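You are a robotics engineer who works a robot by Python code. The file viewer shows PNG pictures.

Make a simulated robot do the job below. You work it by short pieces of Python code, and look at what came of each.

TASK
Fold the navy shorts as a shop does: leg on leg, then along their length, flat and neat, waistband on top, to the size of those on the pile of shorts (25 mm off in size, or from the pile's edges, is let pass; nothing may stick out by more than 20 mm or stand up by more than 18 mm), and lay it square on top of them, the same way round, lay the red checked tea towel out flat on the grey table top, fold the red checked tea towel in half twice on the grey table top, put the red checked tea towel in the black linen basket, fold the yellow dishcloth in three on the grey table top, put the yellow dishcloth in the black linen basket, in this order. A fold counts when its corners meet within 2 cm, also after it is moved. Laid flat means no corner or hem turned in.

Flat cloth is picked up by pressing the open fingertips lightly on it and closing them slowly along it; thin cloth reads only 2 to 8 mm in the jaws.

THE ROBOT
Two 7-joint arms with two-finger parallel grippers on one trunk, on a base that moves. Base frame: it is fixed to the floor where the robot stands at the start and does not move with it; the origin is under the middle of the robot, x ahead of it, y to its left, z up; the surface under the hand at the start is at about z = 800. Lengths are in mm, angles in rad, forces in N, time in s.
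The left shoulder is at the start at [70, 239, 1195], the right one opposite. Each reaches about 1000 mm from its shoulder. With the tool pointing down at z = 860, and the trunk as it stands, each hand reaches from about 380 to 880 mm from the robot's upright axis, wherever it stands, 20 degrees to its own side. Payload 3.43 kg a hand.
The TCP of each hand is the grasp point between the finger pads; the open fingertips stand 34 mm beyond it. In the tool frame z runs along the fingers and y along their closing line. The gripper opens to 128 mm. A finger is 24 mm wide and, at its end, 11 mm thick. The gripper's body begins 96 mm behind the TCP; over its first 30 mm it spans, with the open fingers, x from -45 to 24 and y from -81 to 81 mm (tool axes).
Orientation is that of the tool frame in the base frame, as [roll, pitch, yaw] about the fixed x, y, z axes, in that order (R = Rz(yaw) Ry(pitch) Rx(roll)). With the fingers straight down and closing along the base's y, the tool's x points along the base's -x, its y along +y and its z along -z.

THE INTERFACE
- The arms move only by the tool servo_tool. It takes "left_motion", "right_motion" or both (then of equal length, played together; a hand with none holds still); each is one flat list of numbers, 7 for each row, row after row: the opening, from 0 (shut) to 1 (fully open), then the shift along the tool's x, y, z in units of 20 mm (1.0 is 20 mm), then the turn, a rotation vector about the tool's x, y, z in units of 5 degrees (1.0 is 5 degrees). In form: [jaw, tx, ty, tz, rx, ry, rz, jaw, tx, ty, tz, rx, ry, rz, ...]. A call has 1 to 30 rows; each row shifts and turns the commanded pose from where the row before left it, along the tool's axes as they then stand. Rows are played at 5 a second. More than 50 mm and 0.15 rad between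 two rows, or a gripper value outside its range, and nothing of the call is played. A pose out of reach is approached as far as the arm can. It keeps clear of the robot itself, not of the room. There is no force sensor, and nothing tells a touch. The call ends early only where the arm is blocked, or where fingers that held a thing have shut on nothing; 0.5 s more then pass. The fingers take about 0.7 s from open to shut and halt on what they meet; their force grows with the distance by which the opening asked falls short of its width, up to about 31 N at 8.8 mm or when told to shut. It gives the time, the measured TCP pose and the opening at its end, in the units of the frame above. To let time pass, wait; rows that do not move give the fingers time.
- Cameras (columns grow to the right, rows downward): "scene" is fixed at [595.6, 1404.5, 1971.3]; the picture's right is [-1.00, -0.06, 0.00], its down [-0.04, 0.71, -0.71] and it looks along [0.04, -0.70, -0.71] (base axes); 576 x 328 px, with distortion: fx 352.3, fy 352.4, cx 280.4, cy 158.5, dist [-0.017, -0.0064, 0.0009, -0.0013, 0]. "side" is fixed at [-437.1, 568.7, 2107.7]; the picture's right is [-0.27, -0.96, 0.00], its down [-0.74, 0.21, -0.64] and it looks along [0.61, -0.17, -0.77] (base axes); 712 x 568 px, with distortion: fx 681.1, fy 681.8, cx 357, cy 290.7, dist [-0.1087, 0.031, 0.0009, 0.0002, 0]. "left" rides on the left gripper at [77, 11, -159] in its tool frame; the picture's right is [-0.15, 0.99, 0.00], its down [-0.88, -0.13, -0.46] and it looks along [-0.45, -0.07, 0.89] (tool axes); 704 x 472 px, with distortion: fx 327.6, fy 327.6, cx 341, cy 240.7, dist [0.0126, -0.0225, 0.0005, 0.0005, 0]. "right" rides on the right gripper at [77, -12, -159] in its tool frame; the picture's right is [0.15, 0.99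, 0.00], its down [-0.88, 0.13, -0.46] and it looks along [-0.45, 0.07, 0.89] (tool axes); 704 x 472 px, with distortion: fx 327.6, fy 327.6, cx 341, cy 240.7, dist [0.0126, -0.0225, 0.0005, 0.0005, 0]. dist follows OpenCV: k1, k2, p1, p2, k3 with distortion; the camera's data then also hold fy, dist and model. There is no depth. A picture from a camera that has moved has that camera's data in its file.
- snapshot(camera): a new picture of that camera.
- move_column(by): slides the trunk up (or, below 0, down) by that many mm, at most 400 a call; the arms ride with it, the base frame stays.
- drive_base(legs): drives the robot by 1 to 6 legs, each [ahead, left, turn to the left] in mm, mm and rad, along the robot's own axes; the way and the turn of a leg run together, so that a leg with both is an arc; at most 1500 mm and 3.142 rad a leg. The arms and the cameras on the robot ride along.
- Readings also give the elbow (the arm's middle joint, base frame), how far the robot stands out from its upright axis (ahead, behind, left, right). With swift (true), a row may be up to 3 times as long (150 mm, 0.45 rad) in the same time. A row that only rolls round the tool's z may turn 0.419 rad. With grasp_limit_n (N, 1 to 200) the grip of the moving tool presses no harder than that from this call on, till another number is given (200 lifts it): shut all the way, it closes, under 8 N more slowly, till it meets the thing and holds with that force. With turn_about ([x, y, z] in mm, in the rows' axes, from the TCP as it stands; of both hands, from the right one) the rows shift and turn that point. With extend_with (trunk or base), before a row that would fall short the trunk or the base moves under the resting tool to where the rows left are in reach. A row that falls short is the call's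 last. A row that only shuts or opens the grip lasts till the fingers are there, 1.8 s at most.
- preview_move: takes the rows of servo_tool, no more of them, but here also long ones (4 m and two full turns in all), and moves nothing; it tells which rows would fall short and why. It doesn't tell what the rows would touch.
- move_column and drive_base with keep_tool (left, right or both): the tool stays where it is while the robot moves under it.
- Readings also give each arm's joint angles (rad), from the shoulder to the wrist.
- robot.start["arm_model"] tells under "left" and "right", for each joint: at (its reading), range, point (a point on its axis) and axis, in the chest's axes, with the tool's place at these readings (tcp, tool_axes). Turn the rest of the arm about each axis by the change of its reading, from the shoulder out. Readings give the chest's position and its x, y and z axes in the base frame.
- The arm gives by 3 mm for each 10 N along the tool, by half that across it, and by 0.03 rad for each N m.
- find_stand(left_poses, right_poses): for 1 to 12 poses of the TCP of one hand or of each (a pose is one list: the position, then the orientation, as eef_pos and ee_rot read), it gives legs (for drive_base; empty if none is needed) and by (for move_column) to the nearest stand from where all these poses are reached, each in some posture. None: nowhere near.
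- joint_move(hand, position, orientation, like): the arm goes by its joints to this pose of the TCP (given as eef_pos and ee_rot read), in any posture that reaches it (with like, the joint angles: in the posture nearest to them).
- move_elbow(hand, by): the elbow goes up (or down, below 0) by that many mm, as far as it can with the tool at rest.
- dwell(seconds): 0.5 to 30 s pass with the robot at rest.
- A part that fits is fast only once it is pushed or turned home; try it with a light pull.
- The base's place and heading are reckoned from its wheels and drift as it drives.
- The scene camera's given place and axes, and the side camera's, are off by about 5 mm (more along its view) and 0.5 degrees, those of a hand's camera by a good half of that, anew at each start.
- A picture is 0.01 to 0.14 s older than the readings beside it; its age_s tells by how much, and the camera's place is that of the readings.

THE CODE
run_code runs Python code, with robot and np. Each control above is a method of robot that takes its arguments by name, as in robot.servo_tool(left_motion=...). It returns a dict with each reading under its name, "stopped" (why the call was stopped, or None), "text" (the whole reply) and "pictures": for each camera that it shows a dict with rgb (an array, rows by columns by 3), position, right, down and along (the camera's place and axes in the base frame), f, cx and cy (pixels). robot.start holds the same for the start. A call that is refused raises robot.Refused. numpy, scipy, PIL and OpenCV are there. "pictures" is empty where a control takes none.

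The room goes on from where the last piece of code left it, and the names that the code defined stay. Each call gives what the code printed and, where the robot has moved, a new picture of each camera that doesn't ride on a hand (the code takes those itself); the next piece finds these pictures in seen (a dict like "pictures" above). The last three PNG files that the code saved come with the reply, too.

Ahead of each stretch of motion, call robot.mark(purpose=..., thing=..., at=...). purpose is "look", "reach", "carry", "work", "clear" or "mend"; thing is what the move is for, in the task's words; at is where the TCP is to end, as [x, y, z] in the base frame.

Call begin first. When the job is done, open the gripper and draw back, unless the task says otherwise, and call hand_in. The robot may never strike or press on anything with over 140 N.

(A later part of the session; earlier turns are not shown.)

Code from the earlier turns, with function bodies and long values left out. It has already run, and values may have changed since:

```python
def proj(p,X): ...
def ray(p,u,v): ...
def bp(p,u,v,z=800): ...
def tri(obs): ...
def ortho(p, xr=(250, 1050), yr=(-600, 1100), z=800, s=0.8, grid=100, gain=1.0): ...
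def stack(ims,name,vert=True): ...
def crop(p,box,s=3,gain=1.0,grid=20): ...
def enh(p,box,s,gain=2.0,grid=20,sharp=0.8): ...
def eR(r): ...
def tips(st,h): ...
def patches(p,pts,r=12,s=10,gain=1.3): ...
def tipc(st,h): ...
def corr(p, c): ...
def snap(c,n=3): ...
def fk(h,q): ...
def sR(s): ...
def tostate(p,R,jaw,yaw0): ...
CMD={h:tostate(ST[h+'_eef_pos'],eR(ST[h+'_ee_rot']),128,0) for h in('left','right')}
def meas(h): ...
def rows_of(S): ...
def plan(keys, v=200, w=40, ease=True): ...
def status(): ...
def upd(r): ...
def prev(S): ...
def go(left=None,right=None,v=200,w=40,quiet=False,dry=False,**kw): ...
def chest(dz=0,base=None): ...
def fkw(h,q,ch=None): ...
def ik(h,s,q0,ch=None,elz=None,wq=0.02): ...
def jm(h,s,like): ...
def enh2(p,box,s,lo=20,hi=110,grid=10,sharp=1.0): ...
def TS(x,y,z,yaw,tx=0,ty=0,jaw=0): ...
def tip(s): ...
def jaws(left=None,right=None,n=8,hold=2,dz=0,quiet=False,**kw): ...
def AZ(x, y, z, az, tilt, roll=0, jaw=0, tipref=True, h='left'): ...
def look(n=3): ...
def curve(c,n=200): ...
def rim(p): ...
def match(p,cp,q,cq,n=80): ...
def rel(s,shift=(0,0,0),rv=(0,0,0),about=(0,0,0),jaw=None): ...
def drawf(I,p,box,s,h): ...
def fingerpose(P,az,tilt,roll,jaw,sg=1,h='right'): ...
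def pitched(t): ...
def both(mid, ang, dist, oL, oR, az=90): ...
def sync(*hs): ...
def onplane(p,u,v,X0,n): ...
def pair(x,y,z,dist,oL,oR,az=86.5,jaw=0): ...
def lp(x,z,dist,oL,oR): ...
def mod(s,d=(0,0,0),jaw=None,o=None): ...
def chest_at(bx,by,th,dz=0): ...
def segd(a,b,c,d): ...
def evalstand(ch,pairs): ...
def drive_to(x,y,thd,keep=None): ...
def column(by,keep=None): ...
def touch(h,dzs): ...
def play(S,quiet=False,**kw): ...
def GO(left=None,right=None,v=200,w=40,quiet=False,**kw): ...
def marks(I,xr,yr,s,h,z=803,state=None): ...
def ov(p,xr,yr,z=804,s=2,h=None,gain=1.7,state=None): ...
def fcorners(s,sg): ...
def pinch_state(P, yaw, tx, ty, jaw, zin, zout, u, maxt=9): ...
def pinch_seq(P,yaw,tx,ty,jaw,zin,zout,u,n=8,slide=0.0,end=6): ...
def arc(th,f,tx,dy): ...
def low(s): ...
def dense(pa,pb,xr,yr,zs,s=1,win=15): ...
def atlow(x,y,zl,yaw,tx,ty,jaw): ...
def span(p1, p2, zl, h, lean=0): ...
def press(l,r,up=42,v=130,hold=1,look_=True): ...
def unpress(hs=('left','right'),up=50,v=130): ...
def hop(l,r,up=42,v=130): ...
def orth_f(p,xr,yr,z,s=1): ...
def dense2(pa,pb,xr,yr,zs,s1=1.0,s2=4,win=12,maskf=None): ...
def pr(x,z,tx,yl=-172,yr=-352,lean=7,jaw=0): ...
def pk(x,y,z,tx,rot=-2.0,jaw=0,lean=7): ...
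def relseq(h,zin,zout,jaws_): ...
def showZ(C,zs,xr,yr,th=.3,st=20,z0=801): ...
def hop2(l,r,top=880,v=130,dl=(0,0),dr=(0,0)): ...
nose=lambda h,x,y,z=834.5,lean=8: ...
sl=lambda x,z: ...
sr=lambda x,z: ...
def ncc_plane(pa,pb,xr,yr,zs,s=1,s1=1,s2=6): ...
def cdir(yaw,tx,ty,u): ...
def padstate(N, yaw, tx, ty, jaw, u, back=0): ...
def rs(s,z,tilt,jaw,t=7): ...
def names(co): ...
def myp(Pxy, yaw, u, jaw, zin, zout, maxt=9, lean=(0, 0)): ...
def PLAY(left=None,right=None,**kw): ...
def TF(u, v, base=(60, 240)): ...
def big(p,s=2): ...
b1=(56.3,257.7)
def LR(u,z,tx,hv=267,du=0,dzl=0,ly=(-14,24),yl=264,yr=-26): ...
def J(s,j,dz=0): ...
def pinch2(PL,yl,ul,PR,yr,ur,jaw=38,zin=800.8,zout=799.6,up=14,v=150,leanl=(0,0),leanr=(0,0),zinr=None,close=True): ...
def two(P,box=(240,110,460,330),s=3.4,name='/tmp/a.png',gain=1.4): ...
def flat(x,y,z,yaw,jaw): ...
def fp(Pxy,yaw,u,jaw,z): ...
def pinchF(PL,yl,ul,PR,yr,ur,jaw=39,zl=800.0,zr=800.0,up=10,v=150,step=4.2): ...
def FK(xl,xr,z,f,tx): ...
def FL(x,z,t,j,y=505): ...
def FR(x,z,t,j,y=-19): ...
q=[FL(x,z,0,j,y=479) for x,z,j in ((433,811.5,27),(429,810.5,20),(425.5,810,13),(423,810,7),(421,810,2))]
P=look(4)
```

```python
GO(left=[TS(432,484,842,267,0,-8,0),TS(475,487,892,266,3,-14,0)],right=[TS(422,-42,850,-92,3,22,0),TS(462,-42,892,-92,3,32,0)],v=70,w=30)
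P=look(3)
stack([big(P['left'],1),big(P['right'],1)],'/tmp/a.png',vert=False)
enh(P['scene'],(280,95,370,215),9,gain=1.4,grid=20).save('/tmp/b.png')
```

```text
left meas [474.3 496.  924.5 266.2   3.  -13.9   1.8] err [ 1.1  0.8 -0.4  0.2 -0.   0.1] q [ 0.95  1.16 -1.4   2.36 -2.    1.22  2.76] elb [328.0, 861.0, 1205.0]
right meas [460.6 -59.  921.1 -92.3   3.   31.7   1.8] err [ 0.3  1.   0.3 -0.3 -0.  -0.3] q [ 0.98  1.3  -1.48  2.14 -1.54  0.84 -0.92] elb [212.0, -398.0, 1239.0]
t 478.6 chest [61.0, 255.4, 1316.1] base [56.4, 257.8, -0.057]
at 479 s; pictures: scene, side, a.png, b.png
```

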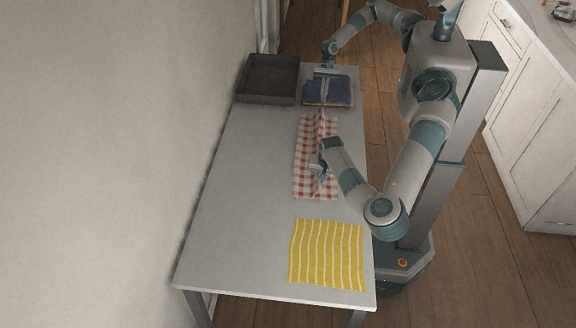

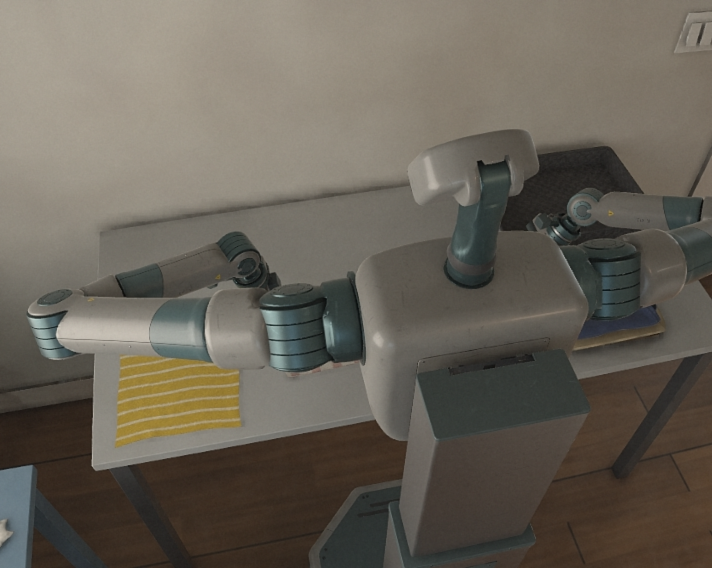

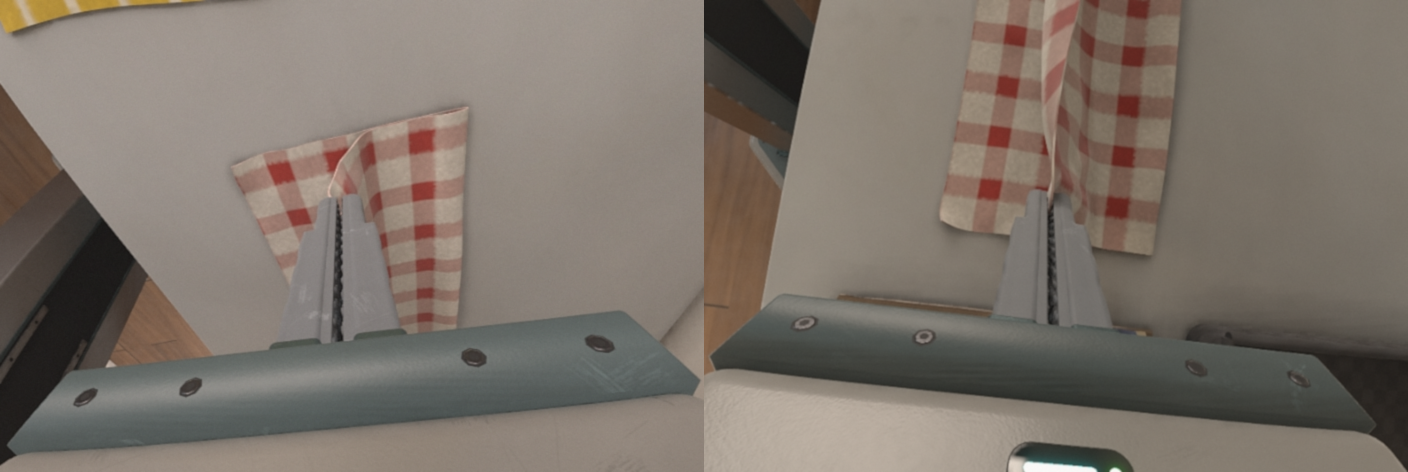

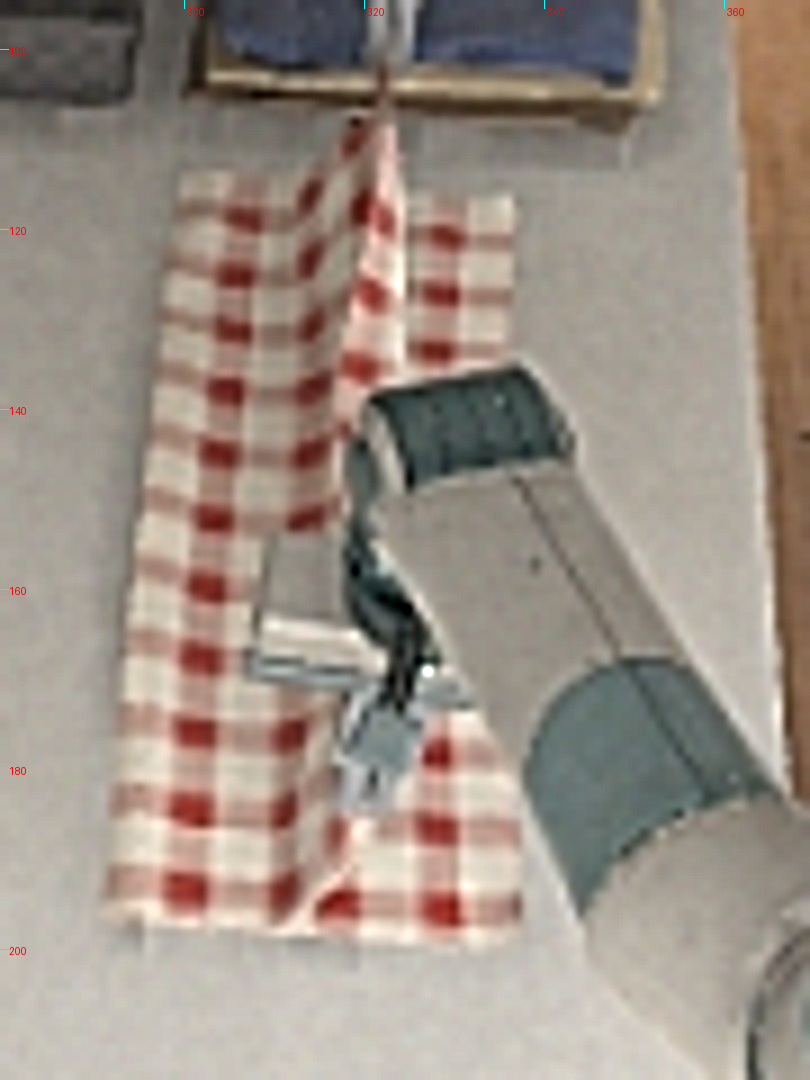

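```python
a0=enh(P['right'],(290,0,420,240),4.2,gain=1.4,grid=20)
GO(left=[TS(468,491,896,266,3,-18,0)],right=[TS(455,-50,896,-92,3,36,0)],v=25,w=15)
P=look(3)
stack([a0,enh(P['right'],(290,0,420,240),4.2,gain=1.4,grid=20),enh(P['scene'],(300,95,345,205),9,gain=1.4,grid=20)],'/tmp/b.png',vert=False)
```

```text
left meas [467.2 502.6 928.1 266.2   2.9 -18.2   1.8] err [ 1.   1.1 -0.2  0.2 -0.1 -0.2] q [ 0.92  1.23 -1.38  2.36 -1.96  1.11  2.68] elb [306.0, 875.0, 1216.0]
right meas [453.5 -69.  924.  -92.2   3.4  36.    1.8] err [ 0.2  1.   0.5 -0.2  0.4 -0. ] q [ 0.95  1.35 -1.47  2.12 -1.4   0.79 -1.08] elb [194.0, -403.0, 1246.0]
t 480.2 chest [60.7, 255.4, 1316.1] base [56.4, 257.8, -0.057]
at 480 s; pictures: scene, side, b.png
```

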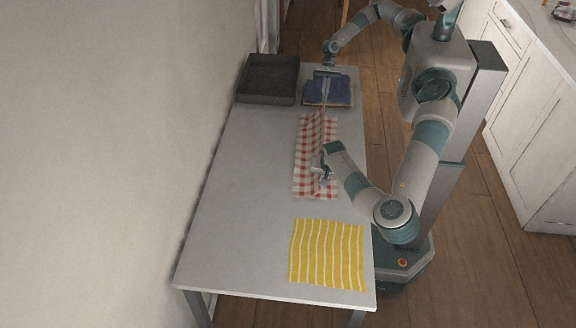

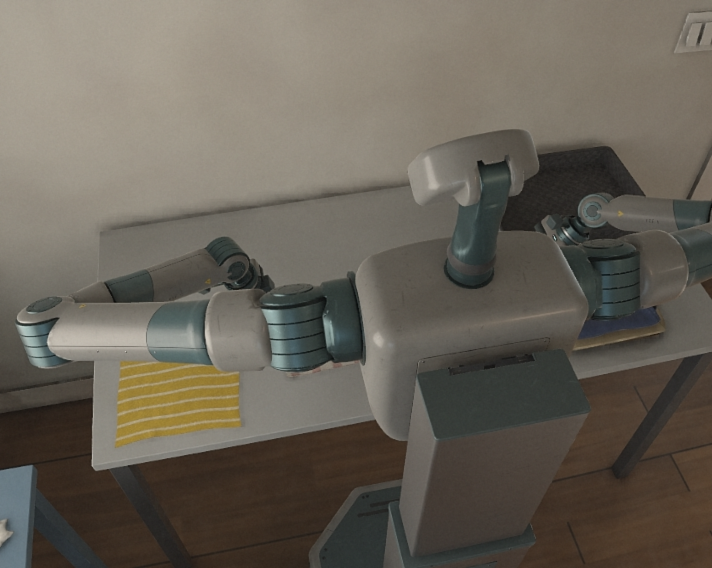

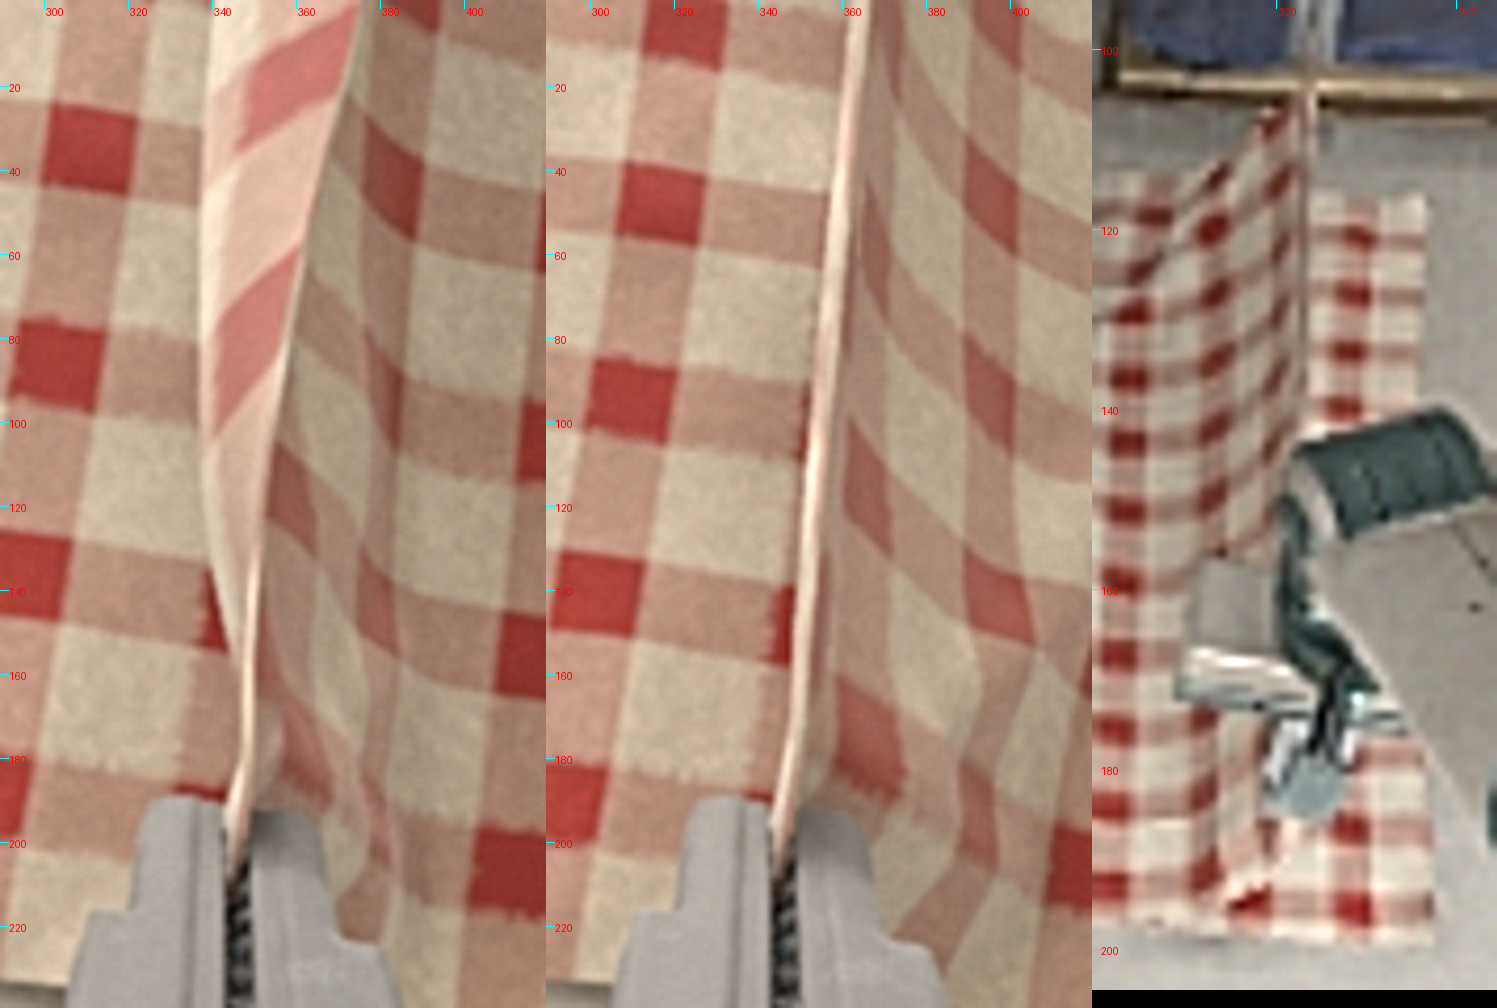

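```python
stack([ortho(P['left'],(360,620),(400,560),802,4,20,1.4),ortho(P['right'],(360,620),(-100,60),802,4,20,1.4)],'/tmp/c.png',vert=False)
print(tip(meas('left')),tip(meas('right')))
```

```text
[468.9  491.99 895.84] [455.4  -49.03 896.55]
at 480 s; pictures: c.png
```

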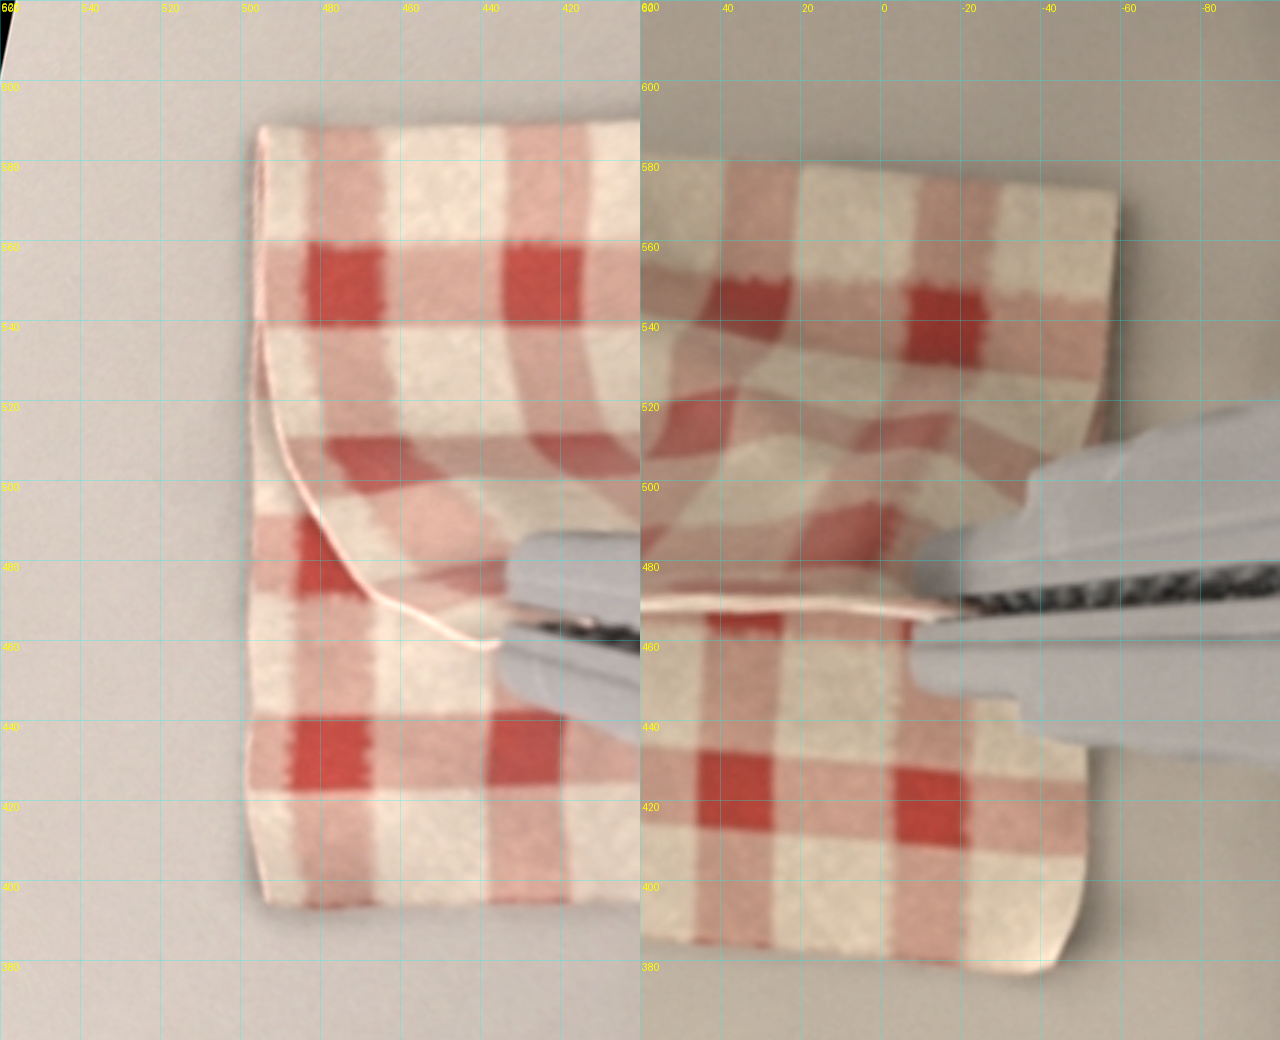

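```python
robot.mark(purpose="work",thing="red checked tea towel",at=[405,495,842])
le=atlow(409,490,806,265,13,-14,0); re=atlow(394,-49,806,-90,13,28,0)
GO(left=[TS(432,491,846,265,9,-17,0),le],right=[TS(418,-50,847,-91,9,34,0),re],v=70,w=25)
P=look(2); a=[enh(P[h],(240,110,460,330),3.2,gain=1.4,grid=20) for h in ('left','right')]
robot.mark(purpose="clear",thing="red checked tea towel",at=[385,495,842])
def opn(s,j,u,dx=0,dz=0,tx=None,ty=None):
    # open keeping the pad on the -u side still, lowest edge at the same height + dz
    c=cdir(s[3],s[4],s[5],u); N=tip(s)-c*s[6]/2
    t=padstate(N,s[3],s[4] if tx is None else tx,s[5] if ty is None else ty,j,u); t[0]+=dx; t[2]+=low(s)+dz-low(t); return t
fs=((6,12,0),(14,10,0),(24,7,-1),(34,4,-3),(42,2,-5),(42,2,-5))
PLAY(left=[opn(le,j,(-1,0),dx,0.5,tx,-14+(13-tx)*.9) for j,tx,dx in fs],right=[opn(re,j,(-1,0),dx,0.5,tx,28-(13-tx)*1.6) for j,tx,dx in fs])
P=look(3); b=[enh(P[h],(240,110,460,330),3.2,gain=1.4,grid=20) for h in ('left','right')]
stack(a,'/tmp/a.png',vert=False); stack(b,'/tmp/b.png',vert=False)
ortho(P['scene'],(330,700),(-120,620),802,1.8,100,1.4).save('/tmp/c.png')
```

```text
left meas [402.2 498.5 843.7 265.1  13.1 -13.9   1.8] err [ 0.8  0.3 -0.1  0.1  0.1  0.1] q [ 0.54  1.19 -1.4   2.46 -2.63  1.1   2.93] elb [264.0, 870.0, 1157.0]
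right meas [387.4 -63.9 844.3 -89.9  12.9  28.1   1.8] err [ 0.7  0.9  0.8  0.1 -0.1  0.1] q [ 0.74  1.37 -1.6   2.26 -2.2   0.53 -0.62] elb [168.0, -404.0, 1230.0]
t 482.6 chest [60.0, 255.5, 1316.3] base [56.4, 257.8, -0.057]
left meas [382.4 495.5 842.5 265.    1.9  -4.   41.8] err [ 0.5  1.3 -0.1 -0.  -0.1  0.1] q [ 0.59  1.05 -1.35  2.45 -2.39  1.44  2.9 ] elb [299.0, 840.0, 1122.0]
right meas [367.1 -54.1 843.6 -90.2   1.9  10.4  41.8] err [ 0.3  1.   0.4 -0.2 -0.1  0. ] q [ 0.81  1.22 -1.58  2.37 -2.26  1.1  -0.38] elb [222.0, -384.0, 1193.0]
t 484.4 chest [60.2, 255.5, 1316.9] base [56.3, 257.8, -0.057]
at 484 s; pictures: scene, side, a.png, b.png, c.png
```

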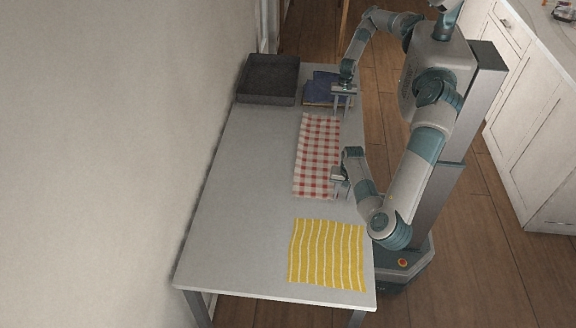

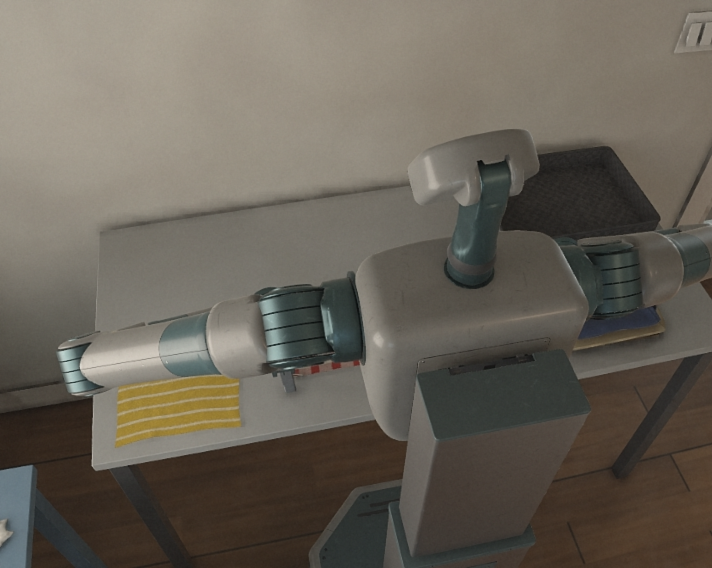

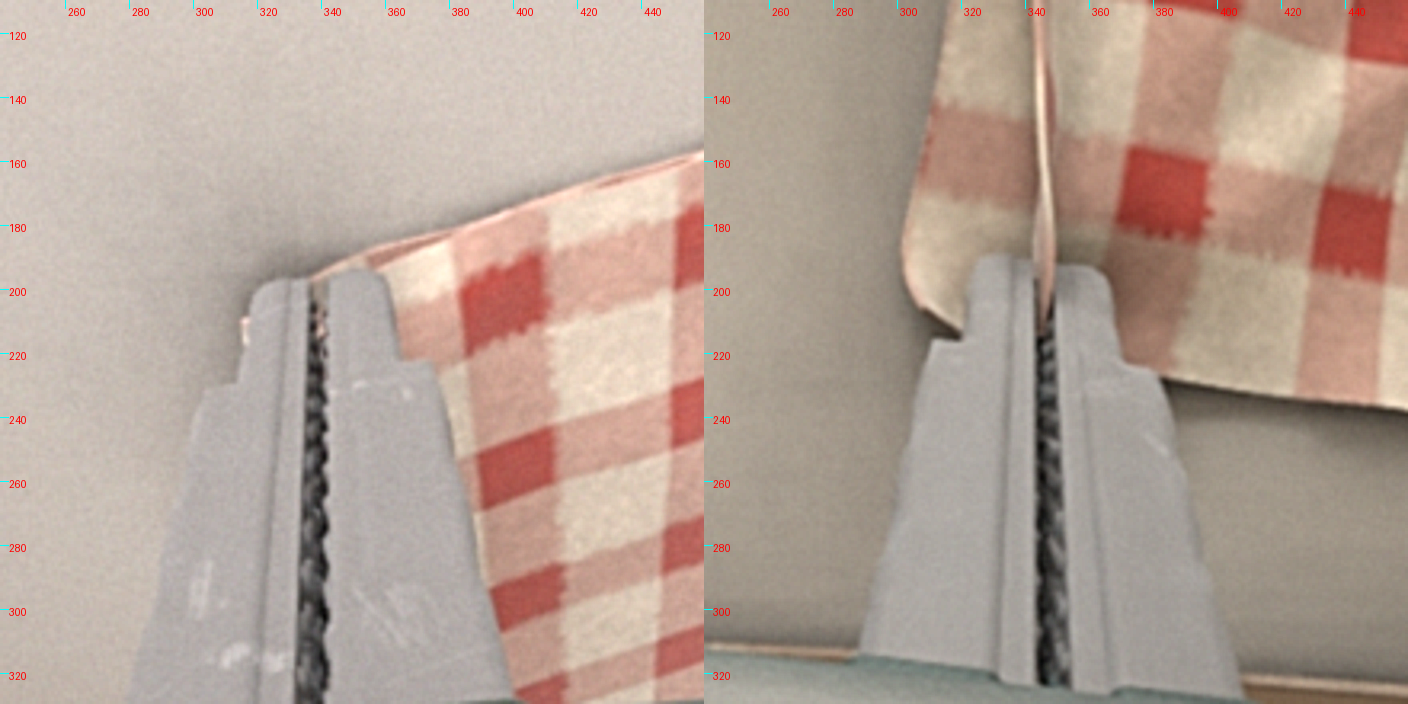

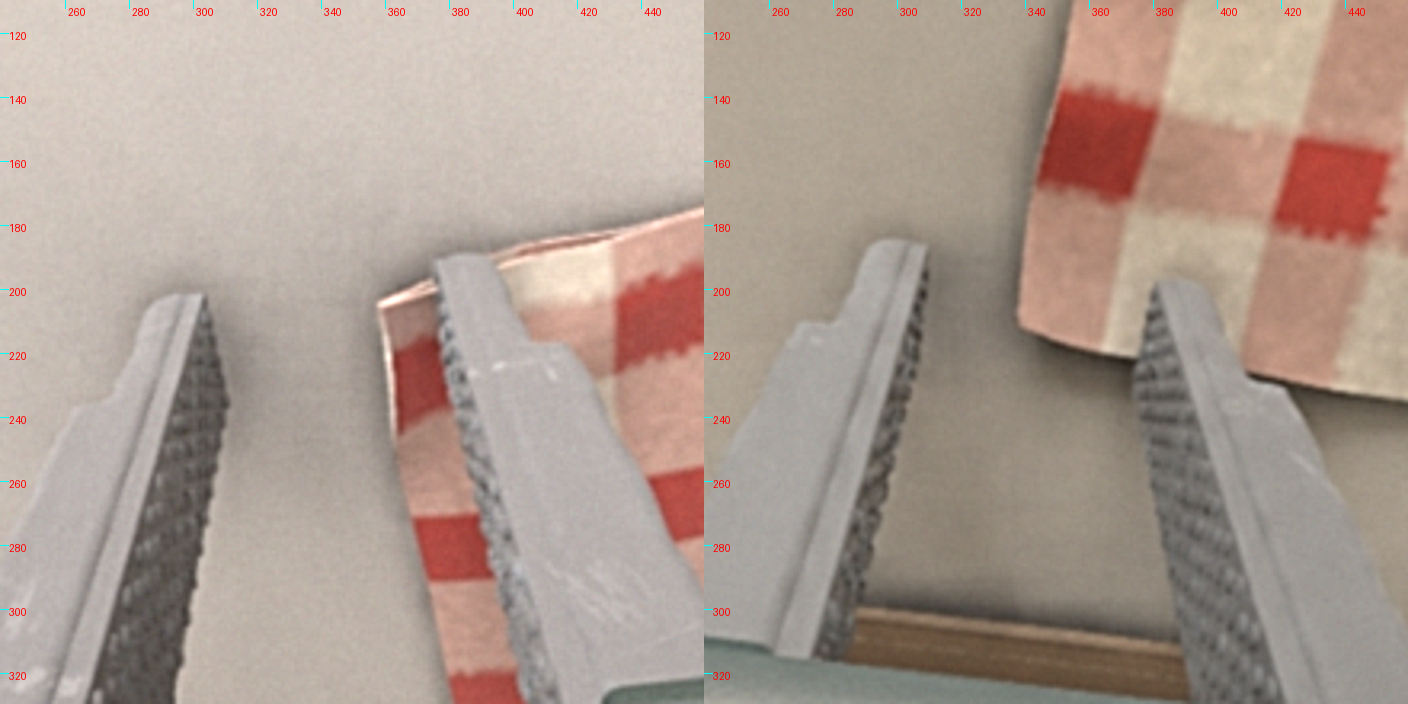

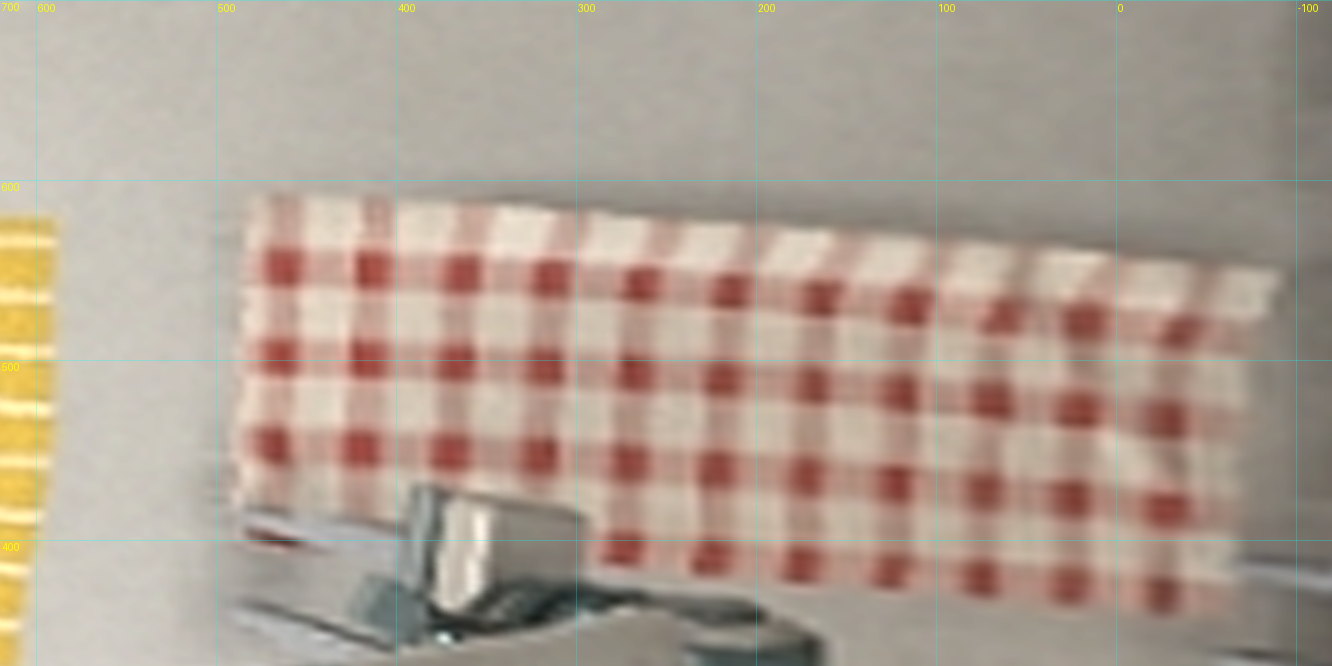

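```python
stack([ortho(P['left'],(340,620),(400,560),803,4,20,1.4),ortho(P['right'],(340,620),(-100,60),803,4,20,1.4)],'/tmp/c.png',vert=False)
enh(P['side'],(270,345,370,400),12,gain=1.5,grid=20).save('/tmp/b.png')
```

```text
at 484 s; pictures: c.png, b.png
```

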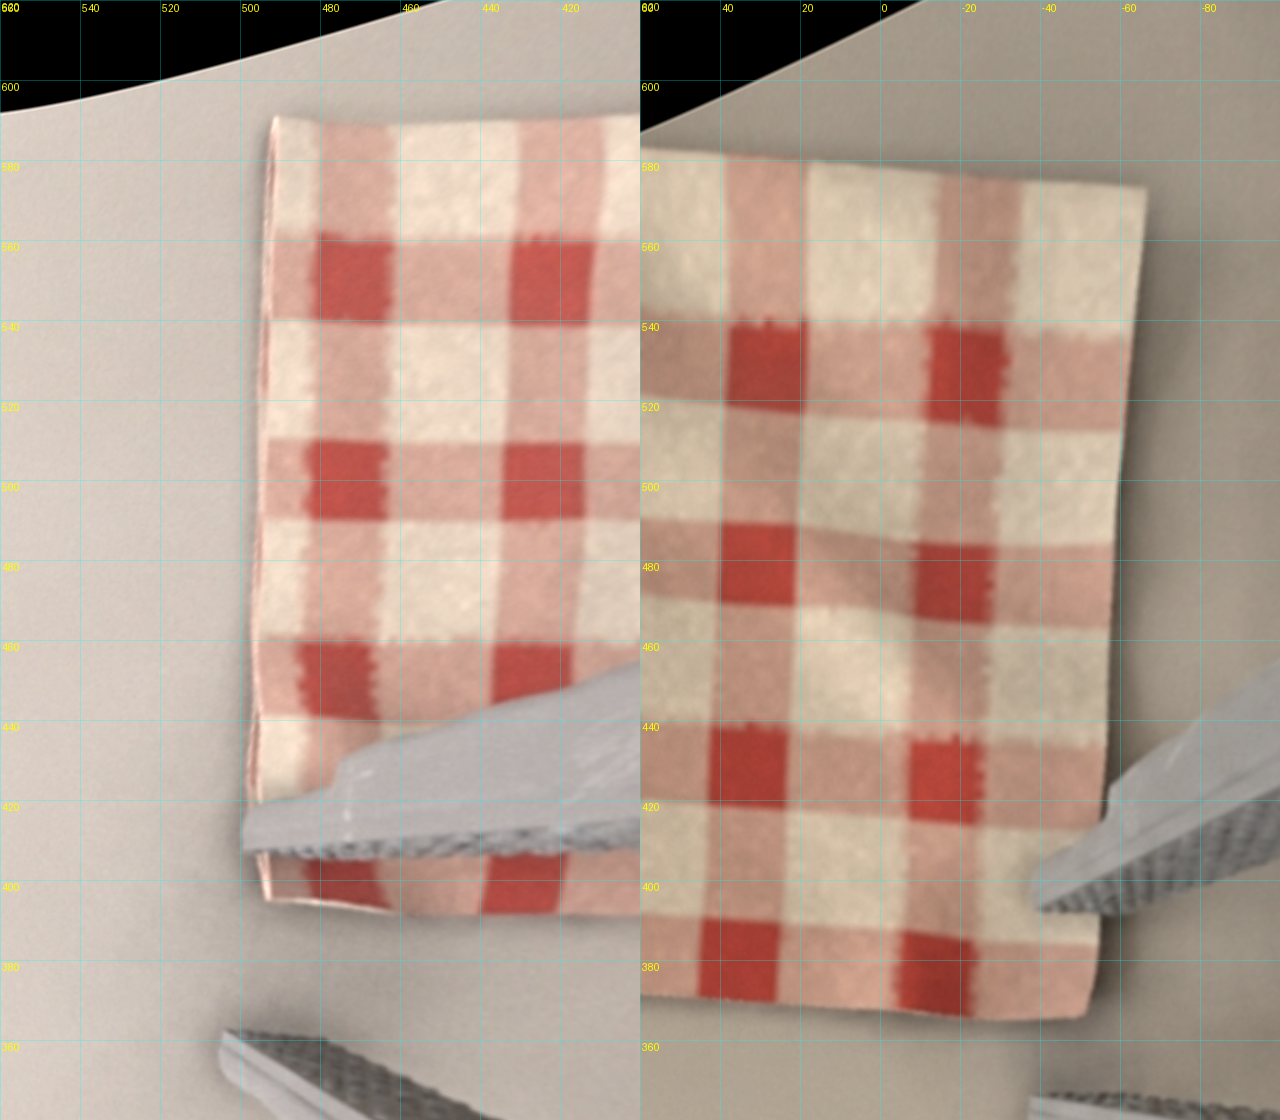

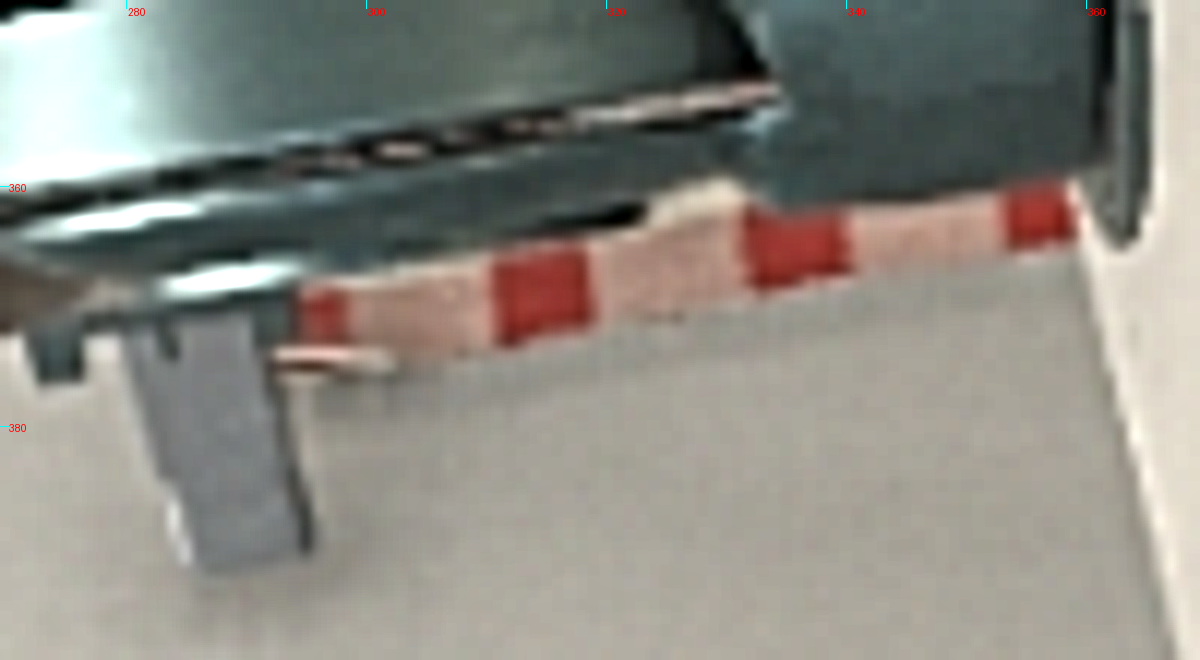

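```python
def PAIR(u,v,z,ty=0,j=0,sp=165,tn=0,tf=0):
    return TS(*TF(u+sp,v,b1),z,177,tf,ty,j),TS(*TF(u,v,b1),z,-3,tn,ty,j)
seqp=[PAIR(345,-15,860,0,44),PAIR(345,-15,803,0,44),PAIR(390,-90,950,0,0,tn=4),PAIR(435,-190,1085,-5,0,tn=8,tf=4),PAIR(435,-90,1035,-10,0,tn=8,tf=4),PAIR(435,60,900,-18,0,tn=6),PAIR(435,170,812,-24,0,tn=5)]
l0=J(CMD['left'],42,45); r0=J(CMD['right'],42,45)
go(left=[l0,TS(500,400,875,215,0,0,44)]+[p[0] for p in seqp],right=[r0,TS(385,60,875,-45,0,0,44)]+[p[1] for p in seqp],dry=True)
r=evalstand(chest_at(56.3,257.7,-3.3,120),seqp); print(r[0],r[1]); 
for q in r[2]: print(q[0],np.round(q[1],2))
print(np.round(robot.start['arm_model']['left']['range'],2).tolist())
```

```text
preview 45 rows: left hand would fall short: row 1, 2, 3 (row 1: joint 4 at its end (1 is at the shoulder); short by 11.0 mm and 0.0 rad; another posture of the arm reaches the last pose; with extend_with the robot looks for a place from which the rows are in reach)
right hand would fall short: row 30 (row 30: the arm would meet the robot's body; short by 6.0 mm and 0.0 rad; the last pose is in reach with the trunk moved by -150.0 mm; with extend_with the robot looks for a place from which the rows are in reach)
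0.002086044136673996 138.98046225494454
left [ 1.19  0.26 -1.6   1.77 -1.96  1.52  1.53]
right [ 1.31  0.26 -1.92  2.24 -2.03  1.42 -1.08]
left [ 1.1   0.25 -1.62  1.69 -2.04  1.47  1.47]
right [ 1.23  0.25 -2.    2.15 -2.13  1.35 -1.11]
left [ 1.38  0.09 -1.58  1.56 -1.76  1.55  1.49]
right [ 1.45  0.49 -1.79  2.4  -1.91  1.49 -1.2 ]
left [ 1.59 -0.11 -1.5   1.3  -1.63  1.55  1.41]
right [ 1.64  0.74 -1.53  2.44 -1.6   1.69 -1.45]
left [ 1.47  0.18 -1.48  1.61 -1.72  1.47  1.43]
right [ 1.62  0.38 -1.68  2.31 -1.68  1.68 -1.22]
left [ 1.21  0.56 -1.48  1.71 -1.77  1.22  1.13]
right [ 1.43 -0.09 -1.89  1.8  -1.78  1.64 -1.21]
left [ 1.06  0.75 -1.49  1.6  -1.66  0.99  0.76]
right [ 1.09 -0.38 -1.8   1.2  -2.04  1.81 -1.47]
[[-1.15, 2.97], [-0.4, 2.57], [-2.57, 2.57], [0.03, 2.51], [-2.86, 2.86], [-2.01, 2.01], [-3.0, 3.0]]
at 484 s; pictures: scene, side
```

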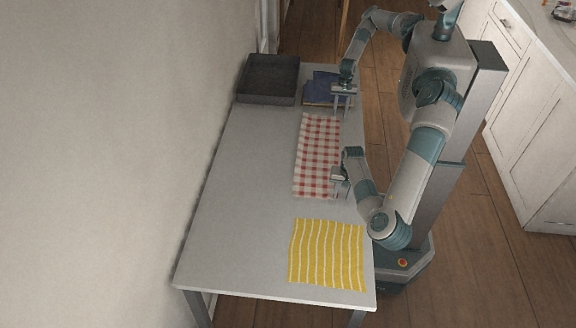

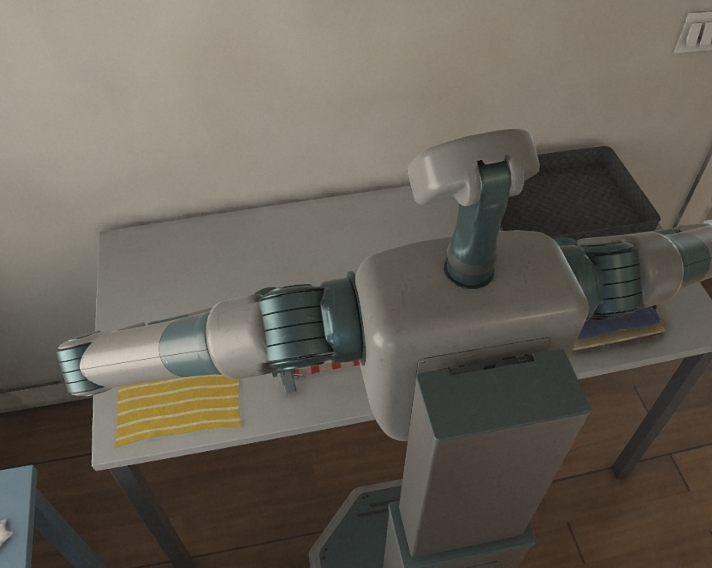

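```python
seqp=[PAIR(345,-15,870,0,44),PAIR(345,-15,803,0,44),PAIR(410,-85,950,0,0),PAIR(480,-170,1085,-5,0,tn=3,tf=3),PAIR(480,-70,1035,-10,0,tn=4,tf=2),PAIR(475,70,905,-18,0,tn=5),PAIR(470,180,812,-22,0,tn=5)]
l0=TS(388,491,826,262,-4,-4,42); r0=TS(372,-48,828,-86,0,8,42)
la=[l0,TS(490,400,880,220,-2,-2,44)]; ra=[r0,TS(390,60,880,-48,0,2,44)]
go(left=la+[p[0] for p in seqp],right=ra+[p[1] for p in seqp],dry=True)
```

```text
preview 44 rows: right hand would fall short: row 30 (row 30: the arm would meet the robot's body; short by 6.0 mm and 0.0 rad; the last pose is in reach with the trunk moved by -50.0 mm; with extend_with the robot looks for a place from which the rows are in reach)
at 484 s; pictures: scene, side
```

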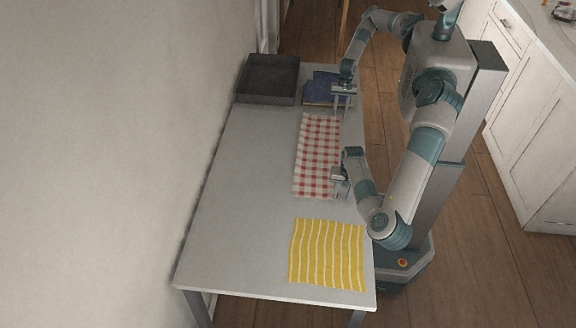

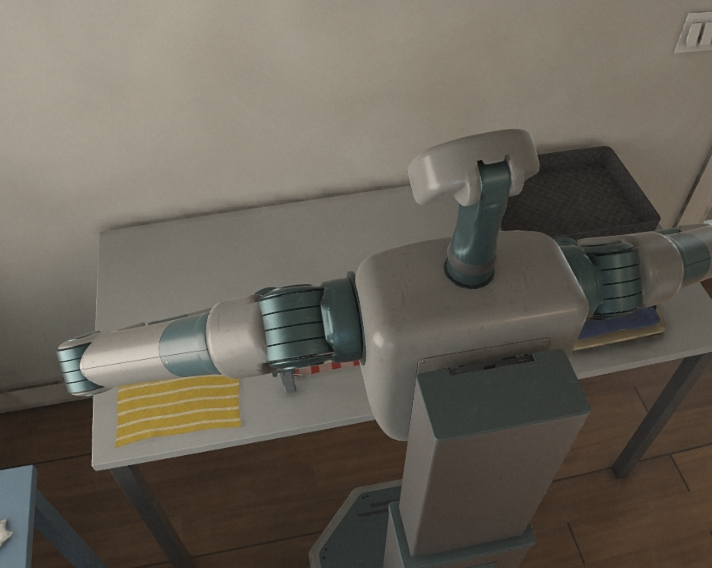

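```python
seqp=[PAIR(345,-15,870,0,44),PAIR(345,-15,803,0,44),PAIR(410,-100,950,0,0),PAIR(470,-215,1085,-5,0,tn=3,tf=5),PAIR(470,-115,1035,-10,0,tn=4,tf=2),PAIR(470,25,905,-15,0,tn=4),PAIR(470,135,812,-18,0,tn=3)]
go(left=la+[p[0] for p in seqp],right=ra+[p[1] for p in seqp],dry=True)
robot.mark(purpose="reach",thing="red checked tea towel",at=[float(v) for v in seqp[1][0][:3]])
GO(left=la+[seqp[0][0]],right=ra+[seqp[0][1]],v=200,w=50)
P=look(3); TM=P
stack([big(P['left'],1),big(P['right'],1)],'/tmp/a.png',vert=False)
stack([ortho(P['left'],(340,620),(120,320),804,3.6,20,1.4),ortho(P['right'],(340,620),(120,320),804,3.6,20,1.4)],'/tmp/c.png',vert=False)
ortho(P['scene'],(330,700),(-120,620),802,1.8,100,1.4).save('/tmp/b.png')
```

```text
preview 45 rows: every row is in reach
left meas [565.9 214.  903.5 177.3  -0.1   0.1  44.6] err [ 1.4  1.5 -0.5  0.3 -0.1  0.1] q [ 1.13  0.26 -1.5   1.79 -2.    1.62  1.51] elb [528.0, 550.0, 1139.0]
right meas [400.5 223.3 904.7  -3.1   0.1  -0.1  45. ] err [ 0.7  1.   0.7 -0.1  0.1 -0.1] q [ 1.17  0.29 -1.74  2.26 -2.06  1.61 -1.14] elb [492.0, -100.0, 1147.0]
t 488.0 chest [62.7, 255.7, 1315.9] base [56.3, 257.8, -0.057]
at 488 s; pictures: scene, side, a.png, c.png, b.png
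```

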